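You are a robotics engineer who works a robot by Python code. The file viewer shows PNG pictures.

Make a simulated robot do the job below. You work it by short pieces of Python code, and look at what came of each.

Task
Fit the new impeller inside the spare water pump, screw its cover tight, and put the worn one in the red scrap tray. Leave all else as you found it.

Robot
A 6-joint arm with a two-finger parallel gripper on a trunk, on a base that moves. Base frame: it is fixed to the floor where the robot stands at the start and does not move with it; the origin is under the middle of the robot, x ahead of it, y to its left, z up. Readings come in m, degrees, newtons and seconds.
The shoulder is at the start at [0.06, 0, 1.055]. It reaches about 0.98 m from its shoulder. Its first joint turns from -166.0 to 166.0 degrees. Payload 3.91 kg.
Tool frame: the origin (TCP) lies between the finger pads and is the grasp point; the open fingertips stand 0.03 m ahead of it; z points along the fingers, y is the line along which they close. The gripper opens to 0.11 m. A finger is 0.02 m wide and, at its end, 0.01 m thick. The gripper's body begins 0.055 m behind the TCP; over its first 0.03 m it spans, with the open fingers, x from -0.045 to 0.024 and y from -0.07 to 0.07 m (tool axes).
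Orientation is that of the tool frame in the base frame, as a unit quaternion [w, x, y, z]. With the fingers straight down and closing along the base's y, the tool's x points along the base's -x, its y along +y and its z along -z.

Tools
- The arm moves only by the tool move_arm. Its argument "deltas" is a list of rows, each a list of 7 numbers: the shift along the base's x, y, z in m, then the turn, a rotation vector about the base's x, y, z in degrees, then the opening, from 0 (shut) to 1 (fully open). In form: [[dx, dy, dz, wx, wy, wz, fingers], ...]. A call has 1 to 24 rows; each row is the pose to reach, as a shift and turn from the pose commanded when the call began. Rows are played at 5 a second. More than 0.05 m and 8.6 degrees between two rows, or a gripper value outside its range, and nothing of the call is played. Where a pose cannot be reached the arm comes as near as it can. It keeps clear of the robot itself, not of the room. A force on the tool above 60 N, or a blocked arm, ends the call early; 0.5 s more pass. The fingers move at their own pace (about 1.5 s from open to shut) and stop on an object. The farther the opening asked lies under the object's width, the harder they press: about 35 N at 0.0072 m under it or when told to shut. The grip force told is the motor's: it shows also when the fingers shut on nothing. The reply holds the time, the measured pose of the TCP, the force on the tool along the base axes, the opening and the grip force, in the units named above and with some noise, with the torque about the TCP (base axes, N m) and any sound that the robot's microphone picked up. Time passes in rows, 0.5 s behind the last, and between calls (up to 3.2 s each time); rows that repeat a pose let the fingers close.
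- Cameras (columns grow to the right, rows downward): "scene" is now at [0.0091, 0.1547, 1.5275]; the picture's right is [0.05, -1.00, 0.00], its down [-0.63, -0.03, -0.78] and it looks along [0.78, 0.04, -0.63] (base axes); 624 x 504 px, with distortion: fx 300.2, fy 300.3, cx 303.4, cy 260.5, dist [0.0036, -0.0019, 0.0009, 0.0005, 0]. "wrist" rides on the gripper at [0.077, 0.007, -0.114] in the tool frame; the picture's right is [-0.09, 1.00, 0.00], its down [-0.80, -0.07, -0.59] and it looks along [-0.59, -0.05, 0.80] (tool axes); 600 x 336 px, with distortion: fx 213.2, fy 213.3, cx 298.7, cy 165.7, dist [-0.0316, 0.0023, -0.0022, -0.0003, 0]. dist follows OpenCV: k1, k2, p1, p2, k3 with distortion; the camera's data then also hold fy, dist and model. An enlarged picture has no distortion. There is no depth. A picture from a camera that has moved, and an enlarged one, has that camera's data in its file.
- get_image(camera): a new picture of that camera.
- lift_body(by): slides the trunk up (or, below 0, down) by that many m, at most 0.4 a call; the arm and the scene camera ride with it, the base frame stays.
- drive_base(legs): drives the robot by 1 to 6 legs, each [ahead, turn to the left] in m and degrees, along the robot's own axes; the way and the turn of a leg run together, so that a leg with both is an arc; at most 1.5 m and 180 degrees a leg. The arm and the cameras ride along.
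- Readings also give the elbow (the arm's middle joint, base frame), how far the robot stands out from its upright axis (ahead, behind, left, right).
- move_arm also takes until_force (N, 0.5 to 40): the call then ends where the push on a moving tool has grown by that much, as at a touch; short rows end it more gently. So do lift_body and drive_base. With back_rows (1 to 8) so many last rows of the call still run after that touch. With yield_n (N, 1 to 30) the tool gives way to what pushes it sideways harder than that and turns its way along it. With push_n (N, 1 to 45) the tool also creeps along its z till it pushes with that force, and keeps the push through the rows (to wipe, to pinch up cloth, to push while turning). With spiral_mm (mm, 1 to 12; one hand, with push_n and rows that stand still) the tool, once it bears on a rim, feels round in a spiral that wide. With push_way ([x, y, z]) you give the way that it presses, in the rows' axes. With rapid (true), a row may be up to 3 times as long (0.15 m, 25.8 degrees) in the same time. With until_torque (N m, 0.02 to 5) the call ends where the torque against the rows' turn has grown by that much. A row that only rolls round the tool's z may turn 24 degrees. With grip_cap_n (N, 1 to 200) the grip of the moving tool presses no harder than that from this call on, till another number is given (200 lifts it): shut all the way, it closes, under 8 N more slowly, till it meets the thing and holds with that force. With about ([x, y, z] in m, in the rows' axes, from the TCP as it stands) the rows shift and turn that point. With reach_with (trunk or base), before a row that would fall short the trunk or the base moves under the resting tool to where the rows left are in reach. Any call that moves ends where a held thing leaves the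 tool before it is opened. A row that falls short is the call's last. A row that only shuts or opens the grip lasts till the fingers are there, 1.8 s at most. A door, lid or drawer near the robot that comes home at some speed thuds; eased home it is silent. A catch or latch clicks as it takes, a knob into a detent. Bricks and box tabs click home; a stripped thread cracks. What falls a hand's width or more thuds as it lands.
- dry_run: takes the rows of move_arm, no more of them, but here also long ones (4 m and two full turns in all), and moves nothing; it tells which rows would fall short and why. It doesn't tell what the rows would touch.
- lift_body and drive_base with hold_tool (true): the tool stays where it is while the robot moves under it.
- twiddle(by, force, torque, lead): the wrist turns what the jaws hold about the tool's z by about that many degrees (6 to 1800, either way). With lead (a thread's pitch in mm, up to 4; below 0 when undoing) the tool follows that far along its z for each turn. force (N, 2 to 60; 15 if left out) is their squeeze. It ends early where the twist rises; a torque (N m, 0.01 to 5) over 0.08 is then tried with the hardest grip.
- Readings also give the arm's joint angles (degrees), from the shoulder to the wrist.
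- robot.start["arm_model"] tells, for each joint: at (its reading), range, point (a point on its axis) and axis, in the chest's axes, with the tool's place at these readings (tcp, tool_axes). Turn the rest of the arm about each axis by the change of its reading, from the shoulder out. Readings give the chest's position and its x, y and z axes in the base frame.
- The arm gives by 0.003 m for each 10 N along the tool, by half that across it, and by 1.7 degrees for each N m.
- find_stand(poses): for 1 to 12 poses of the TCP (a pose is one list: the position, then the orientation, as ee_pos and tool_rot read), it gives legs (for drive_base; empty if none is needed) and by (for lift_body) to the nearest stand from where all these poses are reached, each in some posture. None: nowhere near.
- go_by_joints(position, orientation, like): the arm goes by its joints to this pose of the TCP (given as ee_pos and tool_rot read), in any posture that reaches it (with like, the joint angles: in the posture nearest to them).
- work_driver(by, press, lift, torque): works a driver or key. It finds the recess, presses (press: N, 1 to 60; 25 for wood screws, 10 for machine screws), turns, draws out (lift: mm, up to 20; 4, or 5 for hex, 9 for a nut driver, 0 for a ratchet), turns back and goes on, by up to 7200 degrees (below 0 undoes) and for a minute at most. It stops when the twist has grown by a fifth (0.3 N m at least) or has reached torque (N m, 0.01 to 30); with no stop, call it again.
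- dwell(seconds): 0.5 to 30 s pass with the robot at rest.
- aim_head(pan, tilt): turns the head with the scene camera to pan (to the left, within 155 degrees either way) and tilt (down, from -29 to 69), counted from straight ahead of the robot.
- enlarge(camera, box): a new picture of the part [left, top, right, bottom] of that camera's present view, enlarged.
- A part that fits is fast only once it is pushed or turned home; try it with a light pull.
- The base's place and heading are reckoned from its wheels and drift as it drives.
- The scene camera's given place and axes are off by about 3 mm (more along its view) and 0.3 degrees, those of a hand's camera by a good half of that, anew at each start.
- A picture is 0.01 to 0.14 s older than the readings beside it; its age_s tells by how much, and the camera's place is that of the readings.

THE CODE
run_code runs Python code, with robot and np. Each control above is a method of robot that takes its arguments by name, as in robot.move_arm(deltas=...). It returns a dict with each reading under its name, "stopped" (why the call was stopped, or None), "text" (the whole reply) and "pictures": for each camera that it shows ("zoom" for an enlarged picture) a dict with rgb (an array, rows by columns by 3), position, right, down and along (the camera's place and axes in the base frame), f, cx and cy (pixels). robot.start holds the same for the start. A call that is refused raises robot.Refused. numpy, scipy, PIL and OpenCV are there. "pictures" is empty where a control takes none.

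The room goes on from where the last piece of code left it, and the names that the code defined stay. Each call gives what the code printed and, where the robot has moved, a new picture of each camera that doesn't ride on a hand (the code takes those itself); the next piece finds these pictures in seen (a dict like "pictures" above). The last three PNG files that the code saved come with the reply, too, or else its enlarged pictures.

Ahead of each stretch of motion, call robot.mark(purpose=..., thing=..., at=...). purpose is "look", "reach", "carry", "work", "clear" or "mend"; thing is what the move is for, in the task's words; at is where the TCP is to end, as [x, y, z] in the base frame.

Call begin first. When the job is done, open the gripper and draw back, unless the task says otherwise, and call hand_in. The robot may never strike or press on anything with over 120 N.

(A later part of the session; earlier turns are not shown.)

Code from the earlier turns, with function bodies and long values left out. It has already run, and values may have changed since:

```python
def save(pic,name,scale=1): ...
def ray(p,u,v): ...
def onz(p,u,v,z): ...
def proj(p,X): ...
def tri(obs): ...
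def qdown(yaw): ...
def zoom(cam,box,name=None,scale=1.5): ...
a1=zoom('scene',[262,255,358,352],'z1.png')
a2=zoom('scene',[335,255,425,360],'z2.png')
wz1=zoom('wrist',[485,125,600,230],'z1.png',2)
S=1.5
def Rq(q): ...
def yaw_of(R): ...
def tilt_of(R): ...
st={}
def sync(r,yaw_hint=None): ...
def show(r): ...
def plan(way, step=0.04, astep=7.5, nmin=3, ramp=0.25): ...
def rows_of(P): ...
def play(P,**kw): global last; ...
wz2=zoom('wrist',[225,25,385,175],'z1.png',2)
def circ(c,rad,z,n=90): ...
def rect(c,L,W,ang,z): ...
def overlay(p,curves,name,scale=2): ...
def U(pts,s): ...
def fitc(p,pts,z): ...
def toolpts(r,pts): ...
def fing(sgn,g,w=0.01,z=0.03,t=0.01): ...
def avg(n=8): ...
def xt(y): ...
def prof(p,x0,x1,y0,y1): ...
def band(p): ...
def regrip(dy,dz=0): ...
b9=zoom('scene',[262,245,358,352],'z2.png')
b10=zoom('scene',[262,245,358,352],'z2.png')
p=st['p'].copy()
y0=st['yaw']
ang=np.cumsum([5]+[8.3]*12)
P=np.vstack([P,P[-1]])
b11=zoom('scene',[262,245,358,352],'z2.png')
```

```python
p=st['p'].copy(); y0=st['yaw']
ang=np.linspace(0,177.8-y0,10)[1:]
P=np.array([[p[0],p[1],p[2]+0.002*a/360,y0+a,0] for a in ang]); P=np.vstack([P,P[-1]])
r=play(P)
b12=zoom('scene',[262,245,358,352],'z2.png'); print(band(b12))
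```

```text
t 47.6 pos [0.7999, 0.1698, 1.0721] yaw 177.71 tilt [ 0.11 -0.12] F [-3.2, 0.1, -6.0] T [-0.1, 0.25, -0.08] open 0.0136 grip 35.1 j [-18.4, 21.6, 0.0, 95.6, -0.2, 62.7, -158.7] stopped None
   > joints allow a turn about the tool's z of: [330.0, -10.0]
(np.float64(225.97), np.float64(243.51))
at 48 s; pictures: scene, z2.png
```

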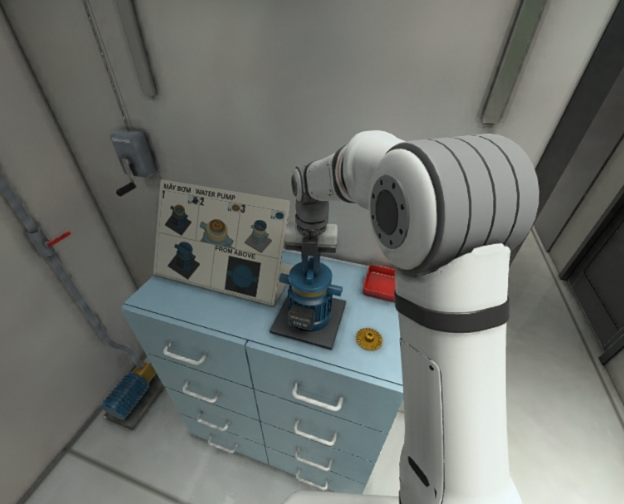

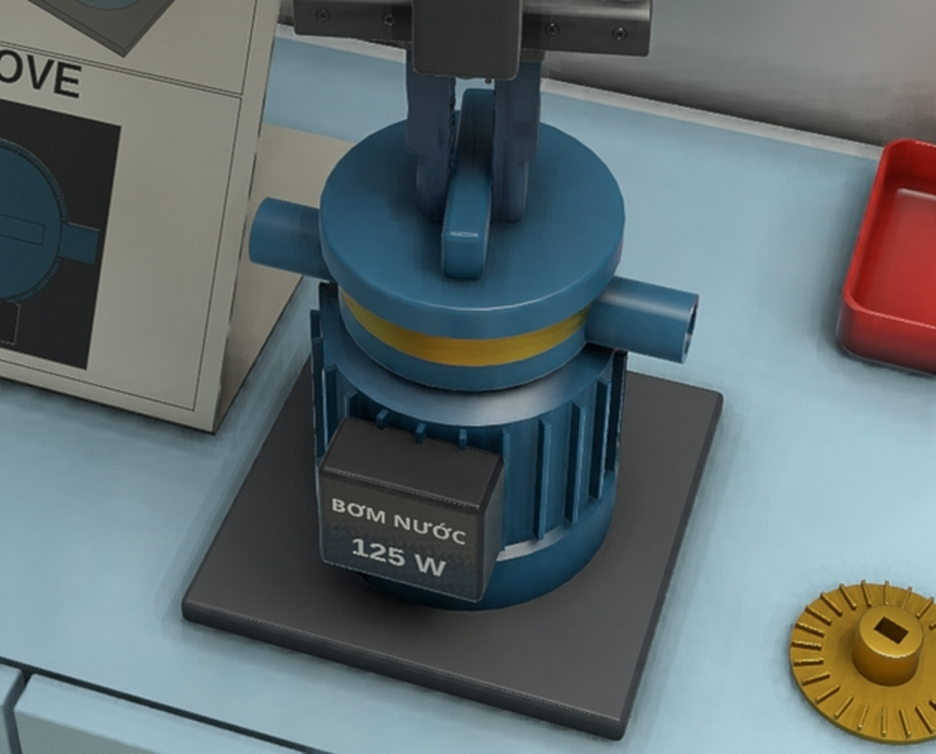

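```python
def stroke():
    regrip(-180,-0.0021)
    p=st['p'].copy(); y0=st['yaw']; print(p,y0)
    ang=np.r_[np.cumsum([5.7]+[8.3]*21)]
    P=np.array([[p[0],p[1],p[2]+min(1,a/25)*0.0021+0.002*a/360,y0+a,0] for a in ang]); P=np.vstack([P,P[-1]])
    return play(P)
r=stroke()
b13=zoom('scene',[262,245,358,352],'z2.png'); print(band(b13))
```

```text
t 52.5 pos [0.8011, 0.1727, 1.073] yaw -2.18 tilt [-0.   -0.11] F [1.4, 1.8, -0.1] T [-0.04, 0.08, -0.04] open 0.0136 grip 35.0 j [-18.4, 21.7, 0.0, 95.3, -0.1, 63.1, 21.1] stopped None
   > joints allow a turn about the tool's z of: [150.0, -190.0]
[0.80098 0.1707  1.0723 ] -2.1999999999999886
t 57.2 pos [0.8005, 0.1703, 1.074] yaw 177.94 tilt [ 0. -0.] F [-1.9, -0.5, -2.1] T [-0.03, 0.25, -0.07] open 0.0136 grip 35.2 j [-18.4, 21.5, 0.0, 95.4, 0.0, 63.1, -159.1] stopped None
   > joints allow a turn about the tool's z of: [330.0, -10.0]
(np.float64(224.61), np.float64(243.48))
at 57 s; pictures: scene, z2.png
```

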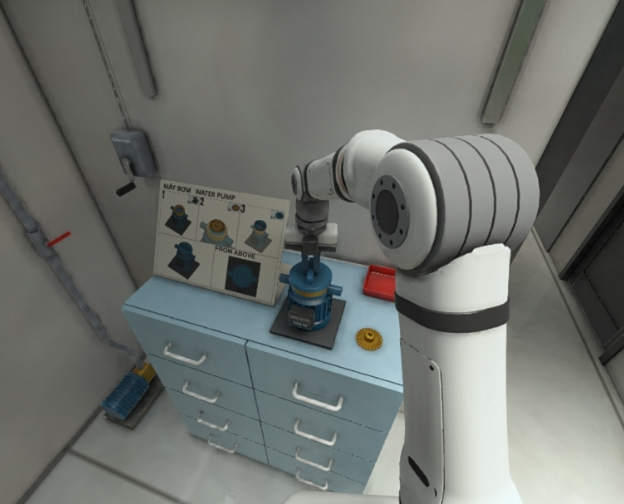

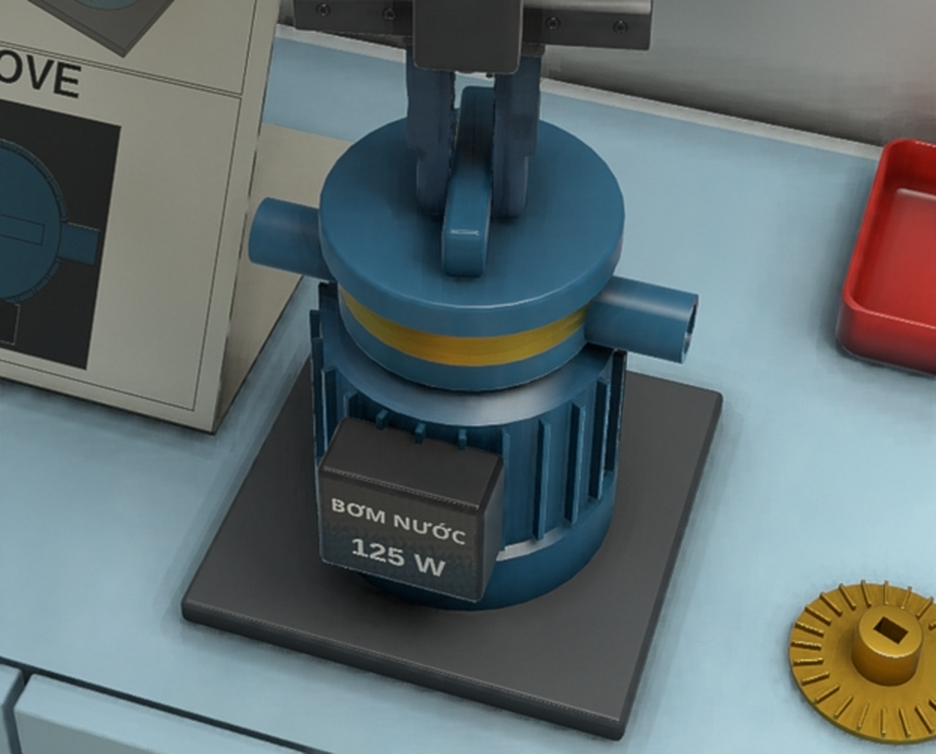

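```python
p=st['p'].copy(); y=st['yaw']
P=np.array([[p[0],p[1],p[2]+d,y,0] for d in (0.0015,0.003,0.005,0.008,0.012,0.016)])
r=play(P,until_force=7)
b14=zoom('scene',[262,245,358,352],'z2.png'); print(band(b14))
```

```text
t 58.3 pos [0.8005, 0.1703, 1.074] yaw 177.82 tilt [-0.   -0.11] F [-2.2, -0.5, -1.1] T [-0.1, 0.2, 0.0] open 0.0136 grip 35.0 j [-18.4, 21.6, 0.0, 95.3, 0.0, 63.1, -159.0] stopped stopped in row 3: the force on the tool changed by as much as was asked; the commanded pose now lies on the row's line, as far along as the tool got
   > joints allow a turn about the tool's z of: [330.0, -10.0]
   > stopped in row 3: the force on the tool changed by as much as was asked; the commanded pose now lies on the row's line, as far along as the tool got
(np.float64(224.68), np.float64(243.56))
at 58 s; pictures: scene, z2.png
```

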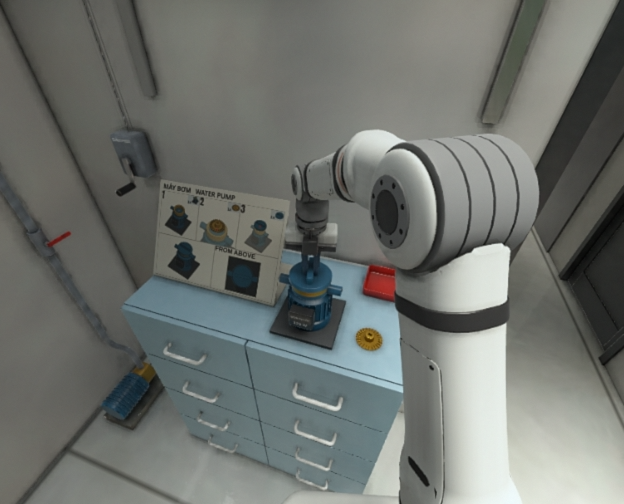

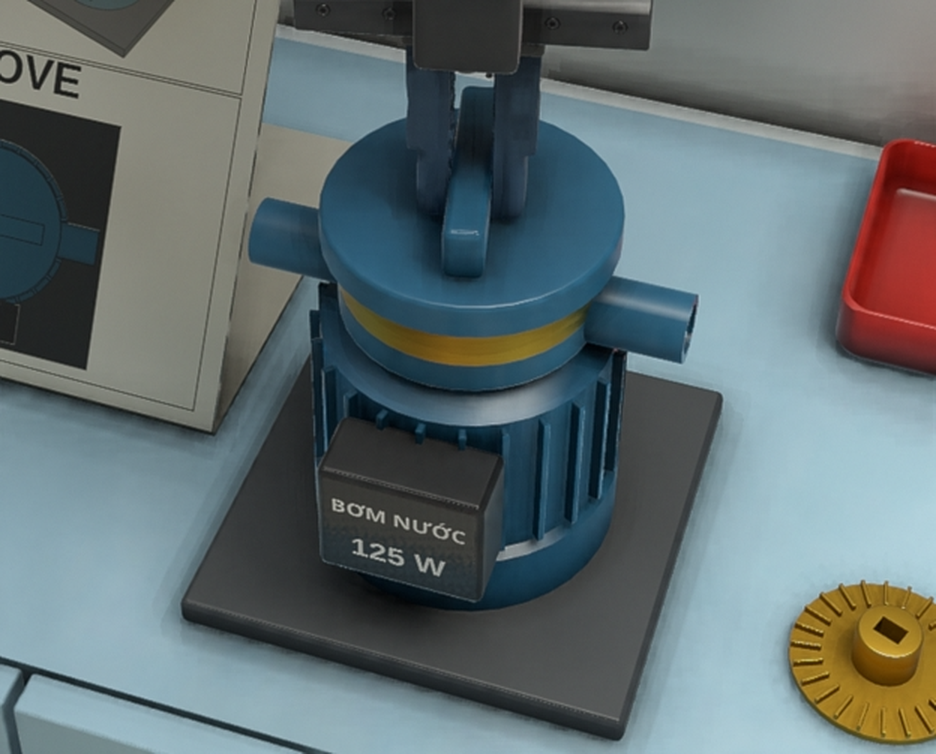

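```python
st['p']=np.array([0.80098,0.1707,1.0742]); st['yaw']=177.8
regrip(-180,-0.0008)
p=st['p'].copy(); y0=st['yaw']; print(p,y0)
ang=np.cumsum([5]+[8.3]*12)
P=np.array([[p[0],p[1],p[2]+min(1,a/25)*0.0025+0.002*a/360,y0+a,0] for a in ang]); P=np.vstack([P,P[-1]])
r=play(P)
b15=zoom('scene',[262,245,358,352],'z2.png'); print(band(b15))
```

```text
t 62.9 pos [0.8, 0.1703, 1.074] yaw -2.29 tilt [0. 0.] F [0.8, 2.9, -1.2] T [0.03, -0.09, 0.0] open 0.0136 grip 35.1 j [-18.4, 21.5, 0.0, 95.4, 0.0, 63.1, 21.3] stopped None
   > joints allow a turn about the tool's z of: [150.0, -190.0]
[0.80098 0.1707  1.0734 ] -2.1999999999999886
t 65.9 pos [0.8017, 0.17, 1.076] yaw 102.59 tilt [-0.18  0.14] F [-0.4, -0.5, -2.4] T [0.0, 0.01, -0.02] open 0.0136 grip 35.4 j [-18.2, 21.5, 0.0, 95.1, 0.2, 63.4, -83.9] stopped None
   > joints allow a turn about the tool's z of: [250.0, -90.0]
(np.float64(221.97), np.float64(243.62))
at 66 s; pictures: scene, z2.png
```

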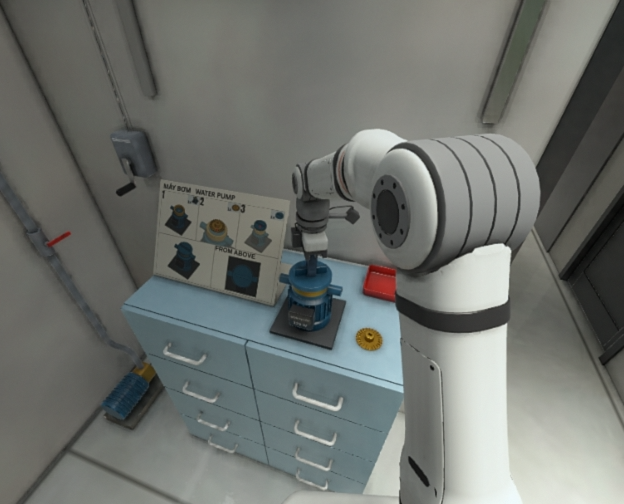

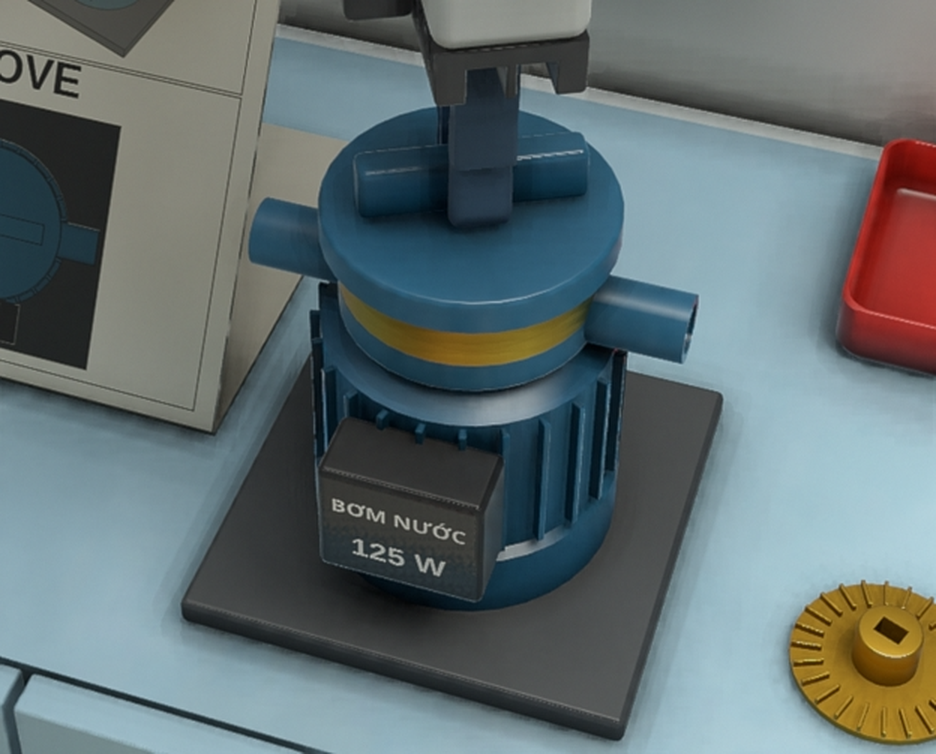

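```python
cover_free=dict(p=st['p'].copy(),yaw=st['yaw'],meas=last['ee_pos'])
wz3=zoom('wrist',[215,40,385,200],'z1.png',2); rz3=last
def fixs(p):
    q=dict(p); q['cx']=p['cx']-0.0013*p['f']; q['cy']=p['cy']+0.0037*p['f']; return q
print('slot',tri([(wz1,631/2,262/2),(fixs(a2),395.5/S,571/S)]))
print('plate FR bot',tri([(wz1,1128/2,33/2),(fixs(a1),635/S,739/S)]))
print('slot2',tri([(wz2,563/2,612/2),(fixs(a2),395.5/S,571/S)]))
c1=fixs(zoom('scene',[150,265,310,370],'z2.png'))
```

```text
slot (array([0.73512023, 0.01425402, 0.90348307]), [array([-0.2, -1.6]), array([ 0. , -1.6])])
plate FR bot (array([0.69584037, 0.11090292, 0.88396155]), [array([-0.2, -1. ]), array([-0.1, -1.2])])
slot2 (array([0.73843804, 0.01291611, 0.89839086]), [array([-0.3, -0.3]), array([ 0.5, -0.6])])
at 66 s; pictures: z1.png, z2.png
```

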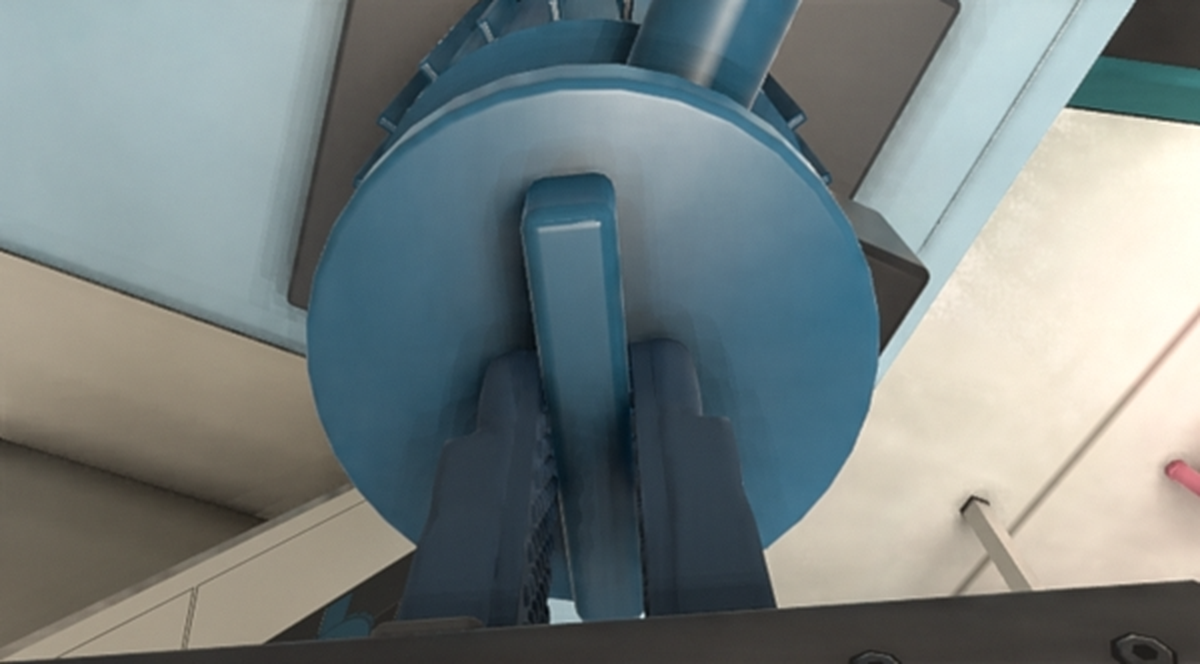

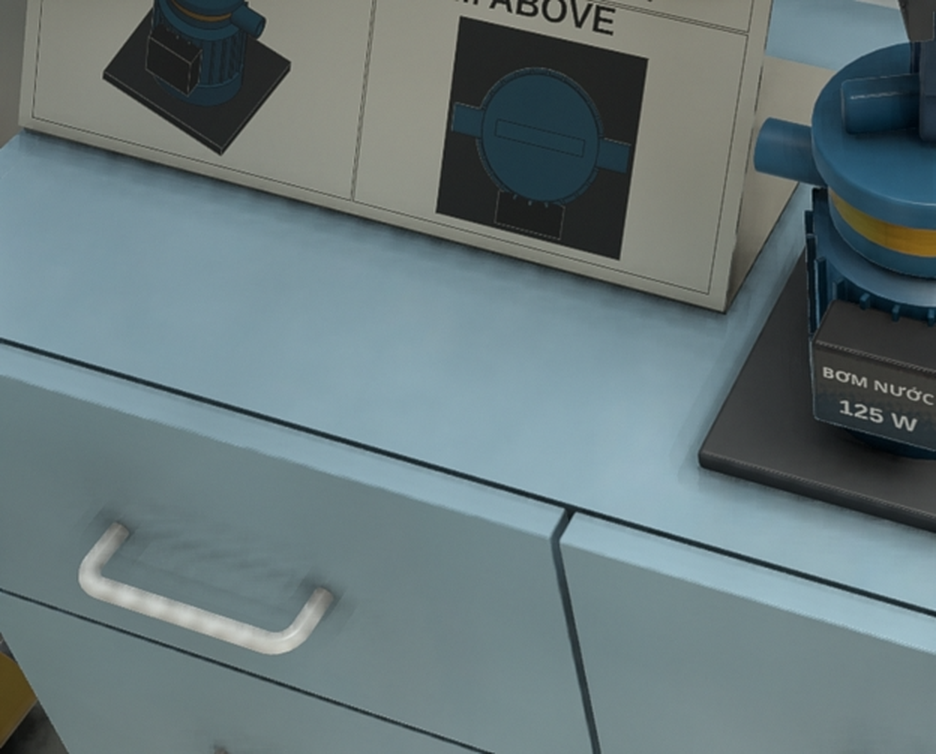

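```python
Z=0.882
O=onz(c1,570/S,509/S,Z); E=onz(c1,0,339/S,Z); l=(E-O)/np.linalg.norm(E-O); n=np.array([l[1],-l[0],0])
print(O,np.degrees(np.arctan2(l[1],l[0])))
ab=lambda X:np.round([(X-O)@n,(X-O)@l],4)
for nm,uv in [('card R',(725,313)),('card mid',(350,215)),('card L',(22,130)),('plate FL',(699,467))]: print(nm,ab(onz(c1,uv[0]/S,uv[1]/S,Z)))
fa2=fixs(a2)
for nm,uv,z in [('back R',(717,158),Z),('back',(200,56),Z),('imp',(389,604),Z+0.002),('tray FL',(342,280),Z),('tray FR',(628,352),Z),('rim FL',(346,238),Z+.03),('rim FR',(640,308),Z+.03),('rim BR',(665,124),Z+.03),('rim BL',(392,67),Z+.03),('plate BR',(223,340),Z)]:
    X=onz(fa2,uv[0]/S,uv[1]/S,z); print(nm,X.round(4),ab(X))
print('pump',ab(np.array([0.801,0.1704,Z])))
spot=O+0.059*n+0.15*l; print(spot)
wp=U([(307,330),(318,410),(345,475),(400,535),(790,525),(850,445),(877,340),(860,240),(325,250)],2)
for z in (1.041,1.0425,1.044):
    f,_=fitc(wz3,wp,z); X=np.array([f[0],f[1],z]); print(z,f,Rq(rz3['tool_rot']).inv().apply(X-np.array(rz3['ee_pos'])).round(4))
P=plan([(st['p'][0],st['p'][1],1.10,102.4,0),(0.795,0.26,1.10,102.4,0),(spot[0],spot[1],1.03,102.4,0),(spot[0],spot[1],0.945,102.4,0)])
print(len(P),robot.dry_run(deltas=rows_of(P))['text'])
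```

```text
[0.71300075 0.32685289 0.882     ] 74.84792169624293
card R [ 0.1291 -0.0191]
card mid [0.1292 0.1937]
card L [0.1289 0.4022]
plate FL [ 0.0393 -0.0447]
back R [ 0.9878 -0.1582  0.882 ] [ 0.392  -0.3964]
back [1.0454 0.0694 0.882 ] [ 0.3881 -0.1616]
imp [0.7346 0.0139 0.884 ] [ 0.1027 -0.2964]
tray FL [0.9    0.0158 0.882 ] [ 0.2619 -0.2514]
tray FR [ 0.8663 -0.096   0.882 ] [ 0.2585 -0.3681]
rim FL [0.8941 0.0184 0.912 ] [ 0.2554 -0.2504]
rim FR [ 0.8616 -0.0936  0.912 ] [ 0.2534 -0.367 ]
rim BR [ 0.9743 -0.1261  0.912 ] [ 0.3706 -0.3689]
rim BL [ 1.006  -0.0121  0.912 ] [ 0.3714 -0.2506]
plate BR [0.8624 0.0671 0.882 ] [ 0.2121 -0.2116]
pump [ 0.1258 -0.128 ]
[0.80915694 0.45621667 0.882     ]
1.041 [0.8019 0.1727 0.0537] [-0.0025 -0.0009  0.035 ]
1.0425 [0.802  0.1719 0.0531] [-0.0017 -0.0008  0.0335]
1.044 [0.8021 0.1711 0.0526] [-0.0009 -0.0007  0.032 ]
15 every row is in reach
at 66 s; pictures: scene
```

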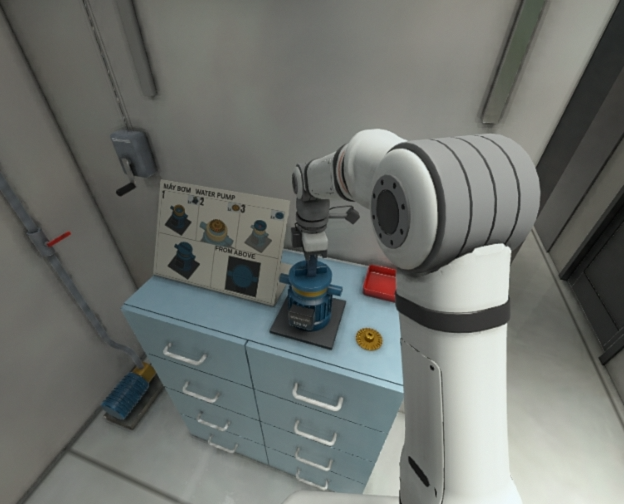

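```python
AB=lambda a,b:(O+a*n+b*l)[:2]
spot=AB(0.061,0.065); print(spot)
robot.mark(purpose='carry',thing='pump cover',at=[spot[0],spot[1],0.929])
p=st['p'].copy(); y=st['yaw']
r=play(np.array([[p[0],p[1],p[2]+d,y,0] for d in (0.003,0.007,0.012,0.017)]),until_force=8)
assert r['stopped'] is None
P=plan([(p[0],p[1],1.108,y-8,0),(*AB(0.095,-0.04),1.112,60,0),(*AB(0.062,0.055),1.06,15,0),(*spot,0.985,-10,0),(*spot,0.943,-15,0)],ramp=0.15)
print(len(P)); r=play(P)
w4=robot.get_image(camera='wrist')['pictures']['wrist']; save(w4,'z1.png',2)
```

```text
[0.78886994 0.37364889]
t 67.2 pos [0.8018, 0.1712, 1.0938] yaw 102.50 tilt [-0.02  0.16] F [-0.6, 0.8, -2.8] T [0.0, 0.01, 0.01] open 0.0136 grip 34.9 j [-18.3, 20.6, 0.0, 93.5, 0.2, 65.9, -83.7] stopped None
   > joints allow a turn about the tool's z of: [250.0, -80.0]
19
t 71.5 pos [0.7876, 0.3737, 0.9432] yaw -15.17 tilt [-0.24 -0.08] F [-0.6, 0.2, -3.4] T [0.01, -0.01, 0.01] open 0.0136 grip 35.1 j [-36.9, 41.1, 0.0, 84.2, 0.1, 54.9, 52.5] stopped None
   > joints allow a turn about the tool's z of: [120.0, -220.0]
at 72 s; pictures: scene, z1.png
```

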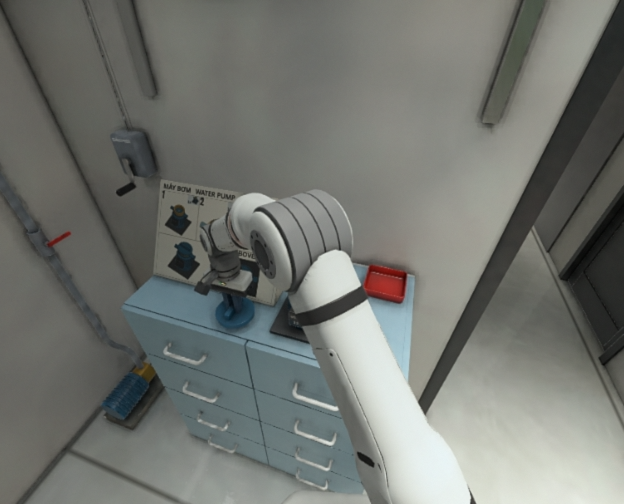

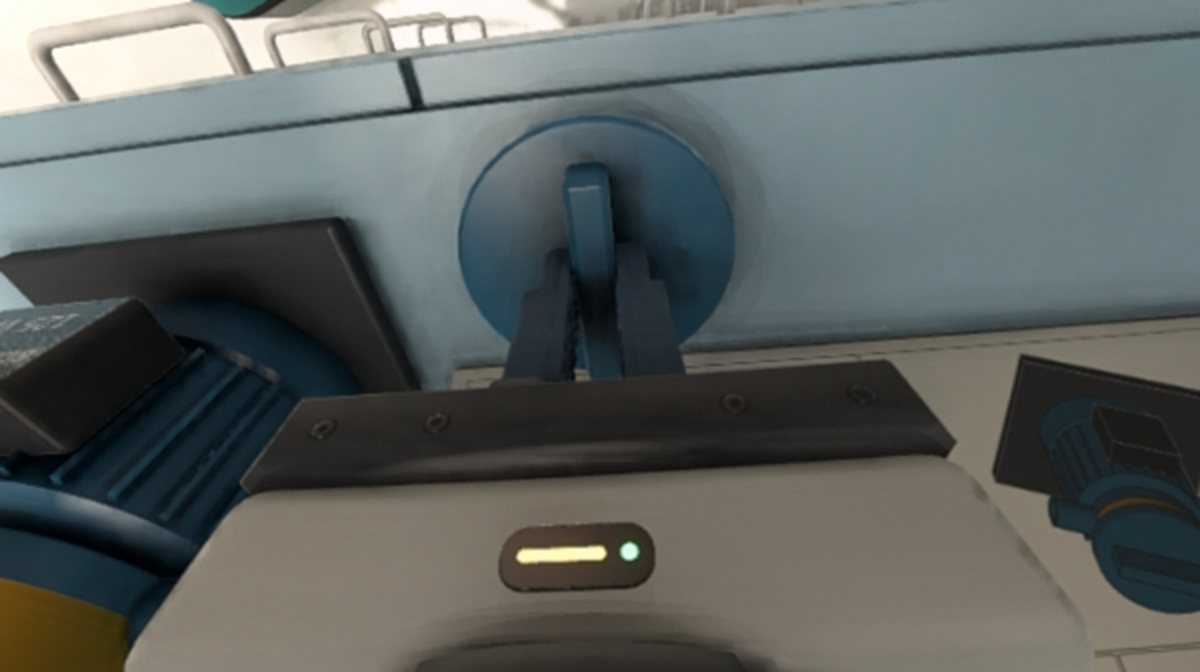

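```python
p=st['p'].copy(); y=st['yaw']
r=play(np.array([[p[0],p[1],z,y,0] for z in np.arange(0.939,0.918,-0.003)]),until_force=4)
st['p'][:2]=p[:2]; st['yaw']=y
cover_down=dict(p=st['p'].copy(),yaw=y,meas=r['ee_pos'])
d1=zoom('scene',[195,265,285,340],'z2.png')
```

```text
t 73.6 pos [0.7883, 0.3729, 0.9246] yaw -15.06 tilt [-0.11  0.02] F [-1.3, -1.0, -2.4] T [0.05, -0.03, 0.0] open 0.0136 grip 34.8 j [-36.9, 42.6, 0.0, 84.6, 0.1, 52.8, 52.4] stopped stopped in row 7: the force on the tool changed by as much as was asked; the commanded pose now lies on the row's line, as far along as the tool got
   > joints allow a turn about the tool's z of: [120.0, -220.0]
   > stopped in row 7: the force on the tool changed by as much as was asked; the commanded pose now lies on the row's line, as far along as the tool got
at 74 s; pictures: scene, z2.png
```

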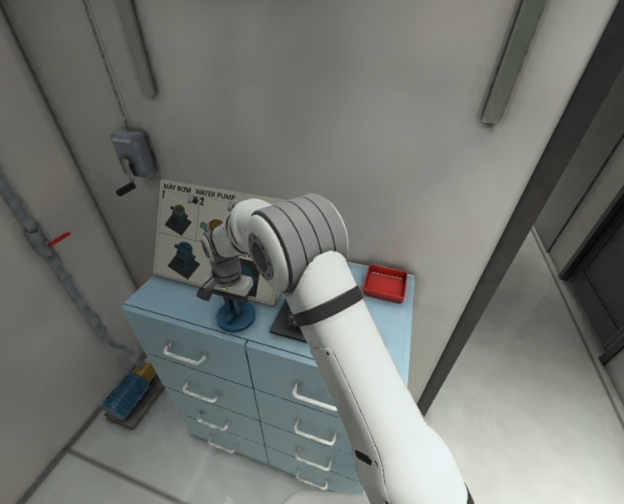

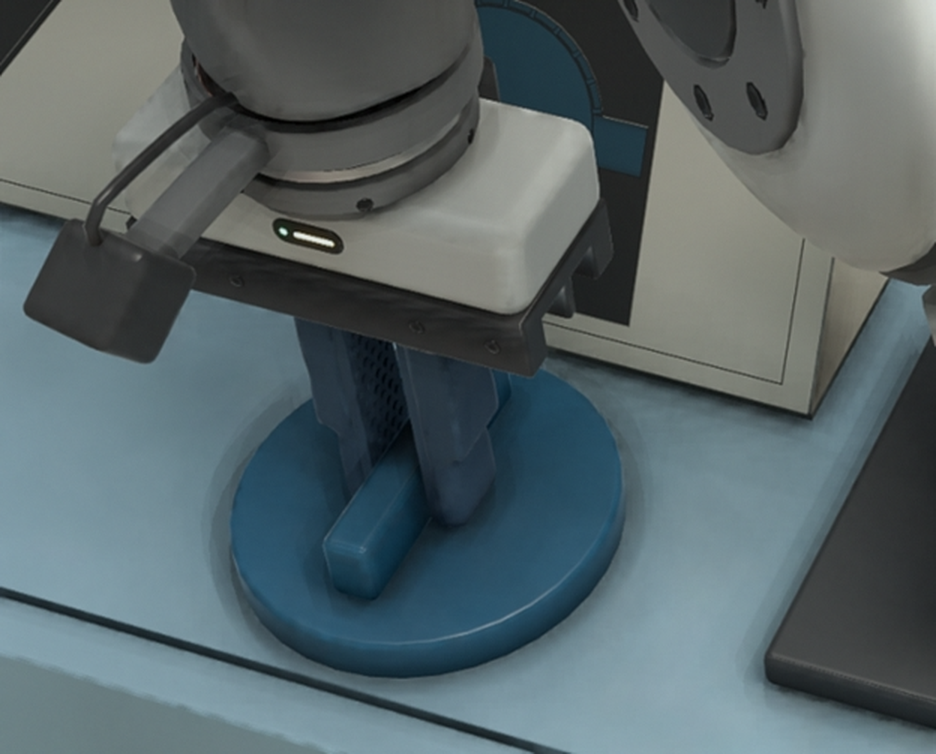

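```python
robot.mark(purpose='clear',thing='pump cover',at=[spot[0],spot[1],0.96])
p=st['p'].copy(); y=st['yaw']
r=play(np.array([[*p,y,0.04]]))
robot.mark(purpose='reach',thing='worn impeller',at=[0.801,0.1705,1.045])
P=plan([(*spot,0.975,-15,0.04),(*AB(0.066,0.045),1.06,-15,0.04),(*AB(0.10,-0.05),1.105,-15,0.04),(0.801,0.1707,1.092,-15,0.04)],step=0.035)
print(len(P)); r=play(P); rh1=r
wz4=zoom('wrist',[235,45,365,175],'z1.png',2)
e1=fixs(zoom('scene',[280,255,342,310],'z2.png'))
```

```text
t 74.4 pos [0.7876, 0.3739, 0.924] yaw -15.06 tilt [-0.11  0.02] F [0.3, -0.3, 0.8] T [-0.02, -0.01, -0.01] open 0.0397 grip 0.0 j [-36.9, 42.6, 0.0, 84.8, 0.1, 52.7, 52.4] stopped None
   > mean force: [-0.24, -0.34, -0.58]
   > joints allow a turn about the tool's z of: [120.0, -220.0]
13
t 77.5 pos [0.8, 0.17, 1.0939] yaw -15.06 tilt [-0.11  0.02] F [0.4, 0.2, 0.0] T [0.0, 0.0, 0.0] open 0.0397 grip 0.0 j [-18.4, 20.7, 0.0, 93.5, 0.1, 65.9, 33.9] stopped None
   > joints allow a turn about the tool's z of: [130.0, -200.0]
at 78 s; pictures: scene, z1.png, z2.png
```

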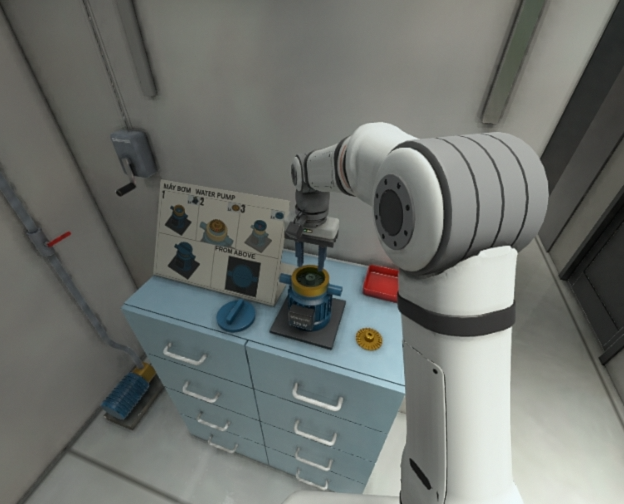

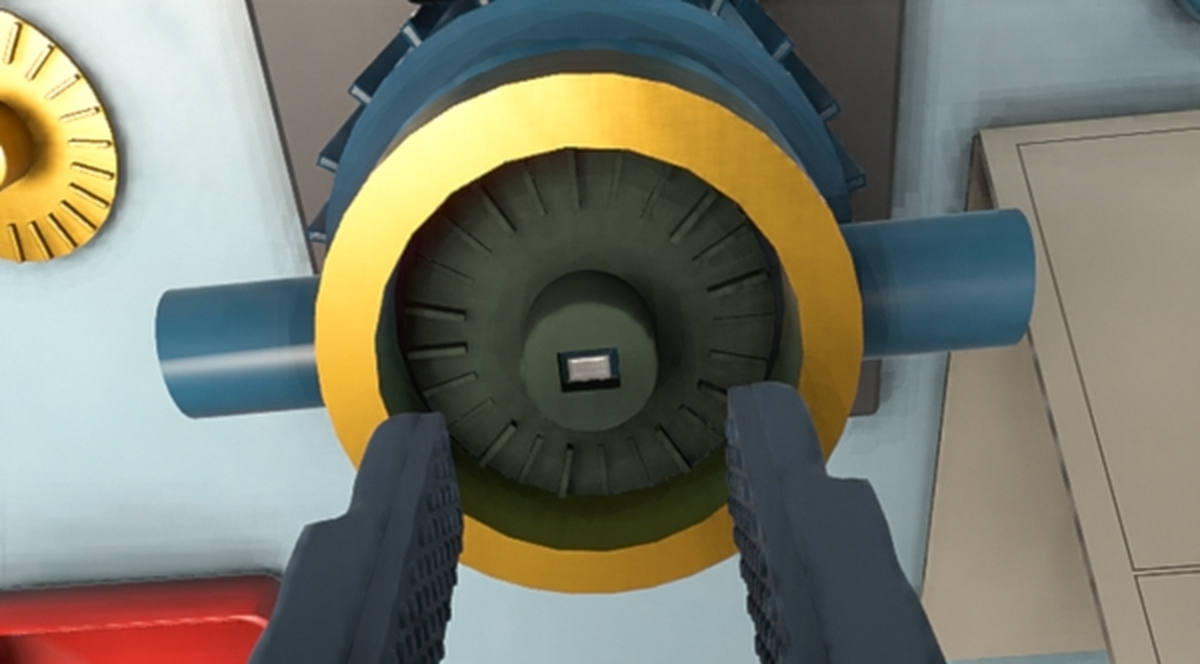

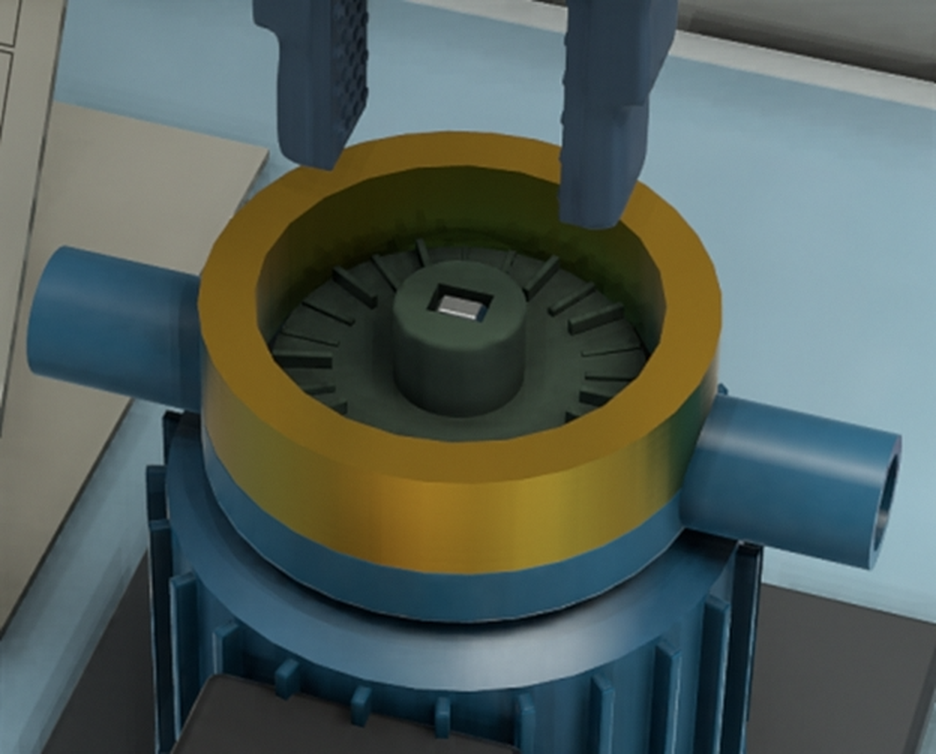

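```python
wz5=zoom('wrist',[270,100,324,150],'z1.png',2)
e2=fixs(zoom('scene',[297,266,325,289],'z2.png'))
rim_w=U([(316,330),(335,238),(400,145),(480,95),(590,73),(720,104),(800,172),(848,255),(863,340),(845,432),(720,561),(600,592),(470,568),(330,418)],2)
rim_s=U([(199,300),(225,222),(290,170),(450,131),(560,146),(680,210),(721,300),(690,390),(600,458),(460,483),(320,455),(225,380)],1.5)
in_w=U([(378,335),(410,240),(500,167),(585,148),(680,168),(770,240),(802,340),(700,520),(590,550),(480,520)],2)
for z in (1.026,1.028,1.030,1.032,1.034): print(z,fitc(wz4,rim_w,z),fitc(e1,rim_s,z),fitc(wz4,in_w,z))
print('slot',tri([(wz4,*U((588.5,370.5),2)),(e1,*U((460,302.5),1.5))]))
```

```text
1.026 (array([0.8043, 0.1682, 0.049 ]), np.float64(0.0005)) (array([0.8067, 0.1708, 0.0477]), np.float64(0.0006)) (array([0.8043, 0.1684, 0.0382]), np.float64(0.0002))
1.028 (array([0.8035, 0.1685, 0.0485]), np.float64(0.0005)) (array([0.8044, 0.1707, 0.0475]), np.float64(0.0006)) (array([0.8035, 0.1687, 0.0378]), np.float64(0.0002))
1.03 (array([0.8027, 0.1688, 0.0479]), np.float64(0.0005)) (array([0.8022, 0.1707, 0.0473]), np.float64(0.0005)) (array([0.8027, 0.169 , 0.0374]), np.float64(0.0002))
1.032 (array([0.8019, 0.1691, 0.0474]), np.float64(0.0005)) (array([0.8   , 0.1706, 0.0471]), np.float64(0.0005)) (array([0.8019, 0.1693, 0.037 ]), np.float64(0.0002))
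1.034 (array([0.801 , 0.1694, 0.0469]), np.float64(0.0004)) (array([0.7978, 0.1705, 0.0469]), np.float64(0.0005)) (array([0.8011, 0.1696, 0.0365]), np.float64(0.0002))
slot (array([0.80231496, 0.16964781, 1.02924063]), [array([ 2.1, -1.7]), array([ 3.2, -1.3])])
at 78 s; pictures: z1.png, z2.png
```

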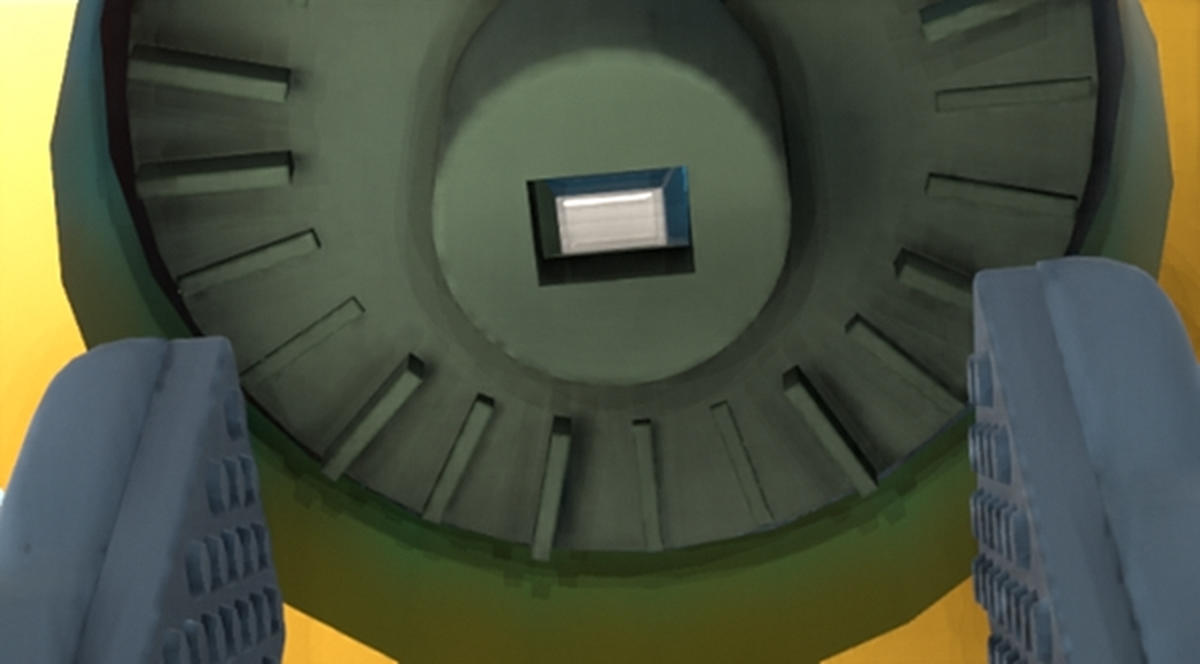

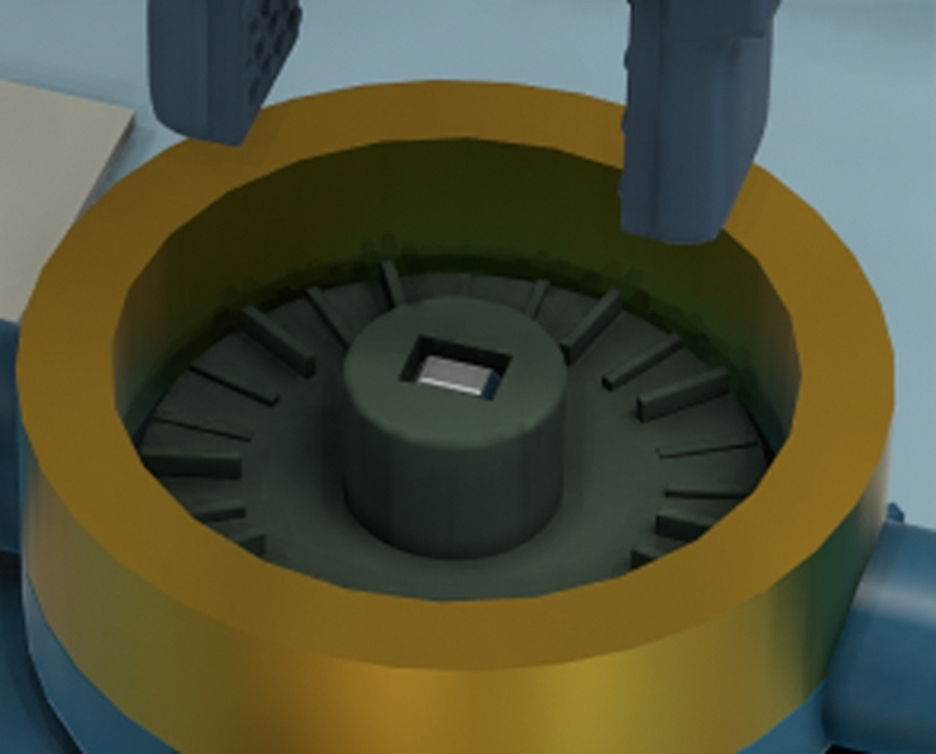

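```python
def quad(p,pts,z):
    Q=np.array([onz(p,u,v,z)[:2] for u,v in pts]); e=(Q[1]-Q[0]+Q[2]-Q[3])/2; f=(Q[3]-Q[0]+Q[2]-Q[1])/2
    return Q.mean(0).round(4),round(np.linalg.norm(e),4),round(np.linalg.norm(f),4),round(np.degrees(np.arctan2(e[1],e[0]))%180,1),round((np.degrees(np.arctan2(f[1],f[0]))+90)%180,1)
zt=1.030
print('slot w',quad(wz5,U([(527,181),(688,165),(695,271),(539,286)],2),zt))
print('slot s',quad(e2,U([(420,336),(513,354),(493,400),(399,380)],1.5),zt))
print('shaft w',quad(wz5,U([(556,197),(662,187),(667,246),(561,255)],2),zt-0.002))
print('hub w',fitc(wz5,U([(433,215),(450,295),(520,365),(620,385),(720,350),(775,285),(790,210)],2),zt))
print('hub s',fitc(e2,U([(344,372),(375,320),(455,297),(535,322),(567,375)],1.5),zt))
for z in (1.010,1.012,1.014,1.016): print('hub base',z,fitc(e2,U([(345,490),(380,540),(450,558),(520,543),(562,490)],1.5),z))
print('new slot',quad(fixs(a2),U([(391,557),(413,572),(401,585),(379,569)],1.5),0.902))
print('new slot w',quad(wz1,U([(603,263),(636,242),(659,260),(626,282)],2),0.902))
f1=fixs(zoom('scene',[352,324,386,354],'z2.png'))
```

```text
slot w (array([0.8023, 0.169 ]), np.float64(0.0108), np.float64(0.0076), np.float64(75.8), np.float64(74.6))
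slot s (array([0.801 , 0.1704]), np.float64(0.0104), np.float64(0.0076), np.float64(76.7), np.float64(75.7))
shaft w (array([0.8028, 0.1688]), np.float64(0.0073), np.float64(0.0043), np.float64(75.3), np.float64(74.3))
hub w (array([0.8022, 0.1689, 0.0121]), np.float64(0.0001))
hub s (array([0.8004, 0.1704, 0.012 ]), np.float64(0.0001))
hub base 1.01 (array([0.8043, 0.1706, 0.012 ]), np.float64(0.0002))
hub base 1.012 (array([0.8021, 0.1705, 0.0119]), np.float64(0.0002))
hub base 1.014 (array([0.8   , 0.1704, 0.0119]), np.float64(0.0002))
hub base 1.016 (array([0.7978, 0.1704, 0.0118]), np.float64(0.0002))
new slot (array([0.7356, 0.0139]), np.float64(0.0094), np.float64(0.0075), np.float64(48.3), np.float64(49.9))
new slot w (array([0.7372, 0.0167]), np.float64(0.0069), np.float64(0.0103), np.float64(147.2), np.float64(144.7))
at 78 s; pictures: z2.png
```

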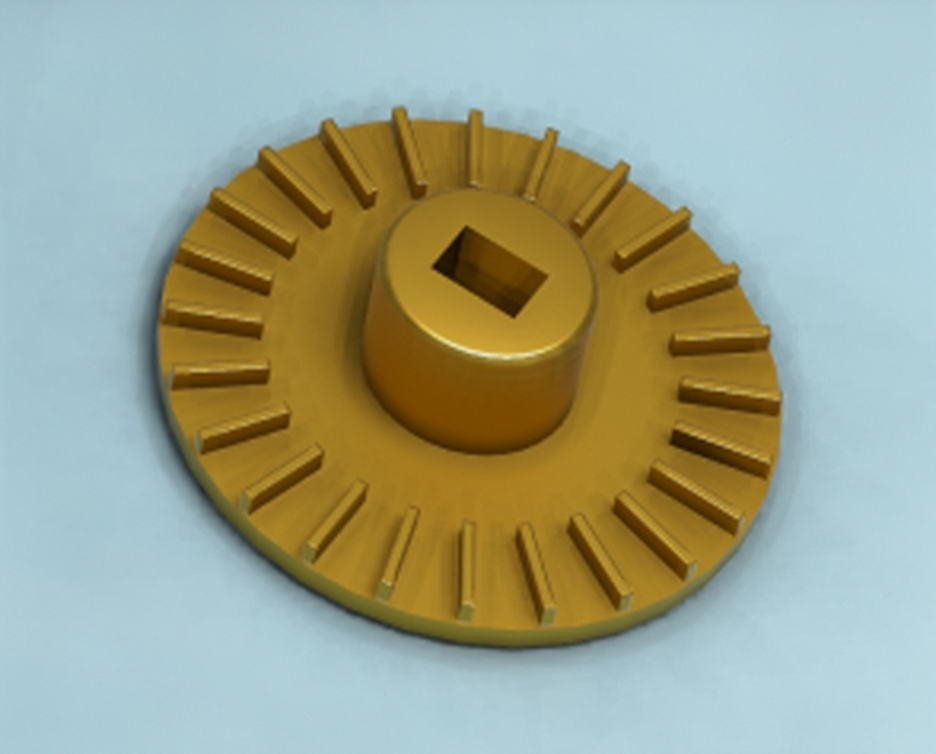

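```python
G=np.array([0.8013,0.1705])
P=plan([(*G,1.07,-15,0.035),(*G,1.048,-15,0.035)],step=0.014)
r=play(P,until_force=6)
assert r['stopped'] is None
r=play(np.array([[*G,1.048,-15,0.0]]*2)); rg1=r
wz6=zoom('wrist',[235,60,365,190],'z1.png',2)
e3=fixs(zoom('scene',[280,255,342,310],'z2.png'))
```

```text
t 79.7 pos [0.801, 0.1718, 1.0497] yaw -15.06 tilt [-0.11  0.02] F [-0.5, -0.5, -0.1] T [-0.01, 0.03, 0.0] open 0.0359 grip 0.1 j [-18.4, 23.1, 0.0, 97.1, 0.0, 59.9, 33.9] stopped None
   > joints allow a turn about the tool's z of: [130.0, -200.0]
t 80.7 pos [0.801, 0.1714, 1.0493] yaw -15.06 tilt [-0.13 -0.1 ] F [-0.1, -1.3, 0.8] T [-0.08, 0.04, 0.04] open 0.0237 grip 34.6 j [-18.4, 23.1, 0.0, 97.1, 0.0, 59.9, 33.9] stopped None
   > mean force: [-0.28, -1.19, 0.18]
   > joints allow a turn about the tool's z of: [130.0, -200.0]
at 81 s; pictures: scene, z1.png, z2.png
```

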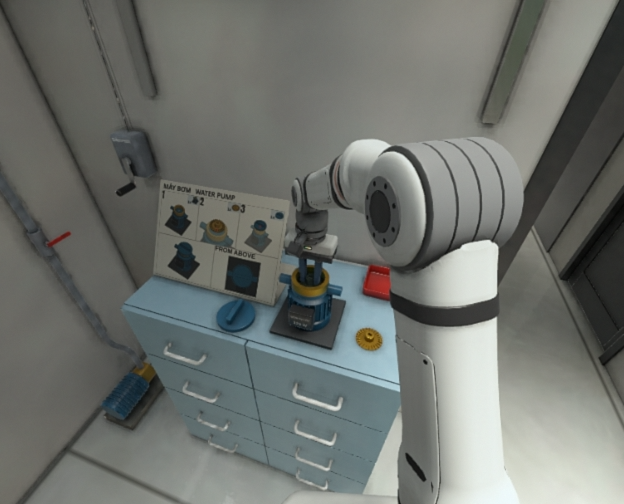

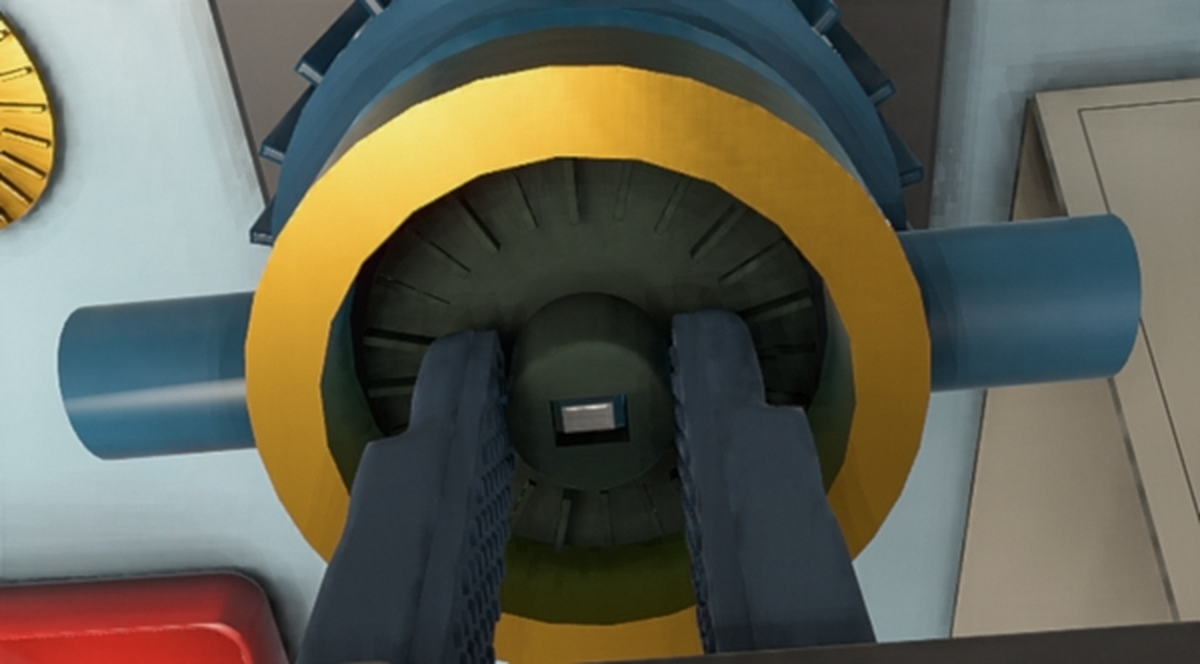

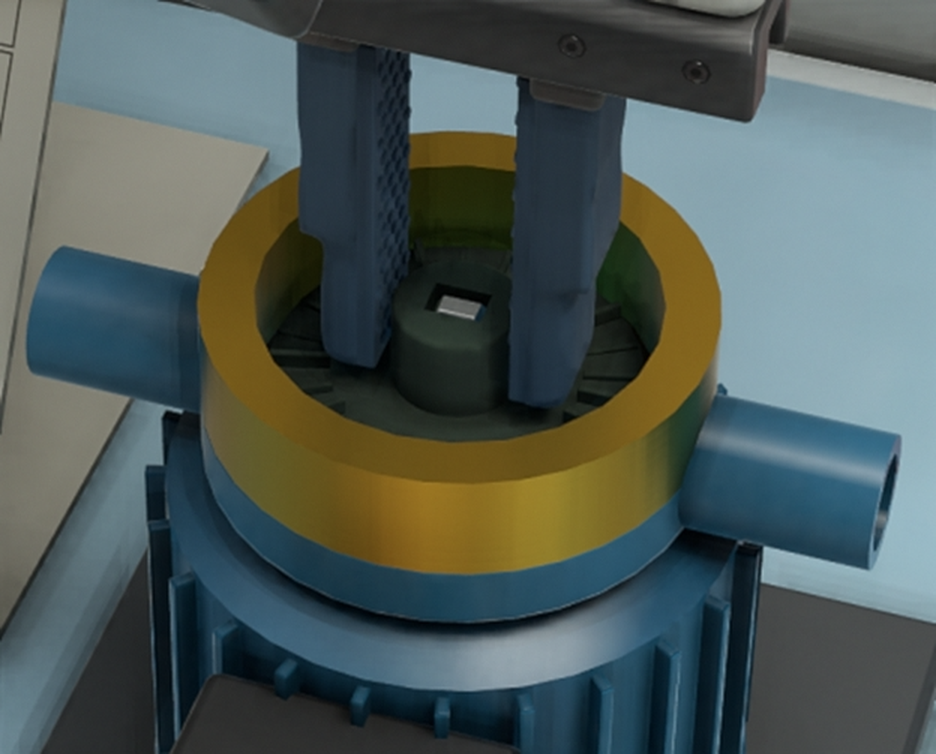

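```python
trayc=AB(0.308,-0.309); print(trayc)
robot.mark(purpose='carry',thing='worn impeller',at=[trayc[0],trayc[1],0.925])
r=play(np.array([[*G,1.048+d,-15,0.0] for d in (0.002,0.005,0.009,0.014,0.019,0.024,0.029,0.034)]),until_force=15); rg2=r
wz7=zoom('wrist',[235,60,365,190],'z1.png',2)
e4=fixs(zoom('scene',[280,255,342,310],'z2.png'))
```

```text
[ 0.92952625 -0.05191051]
t 82.7 pos [0.8018, 0.17, 1.0835] yaw -15.06 tilt [-0.11  0.02] F [0.0, -0.2, -1.2] T [-0.03, 0.03, 0.01] open 0.0237 grip 34.7 j [-18.3, 21.1, 0.0, 94.5, 0.0, 64.4, 33.8] stopped None
   > joints allow a turn about the tool's z of: [130.0, -200.0]
at 83 s; pictures: scene, z1.png, z2.png
```

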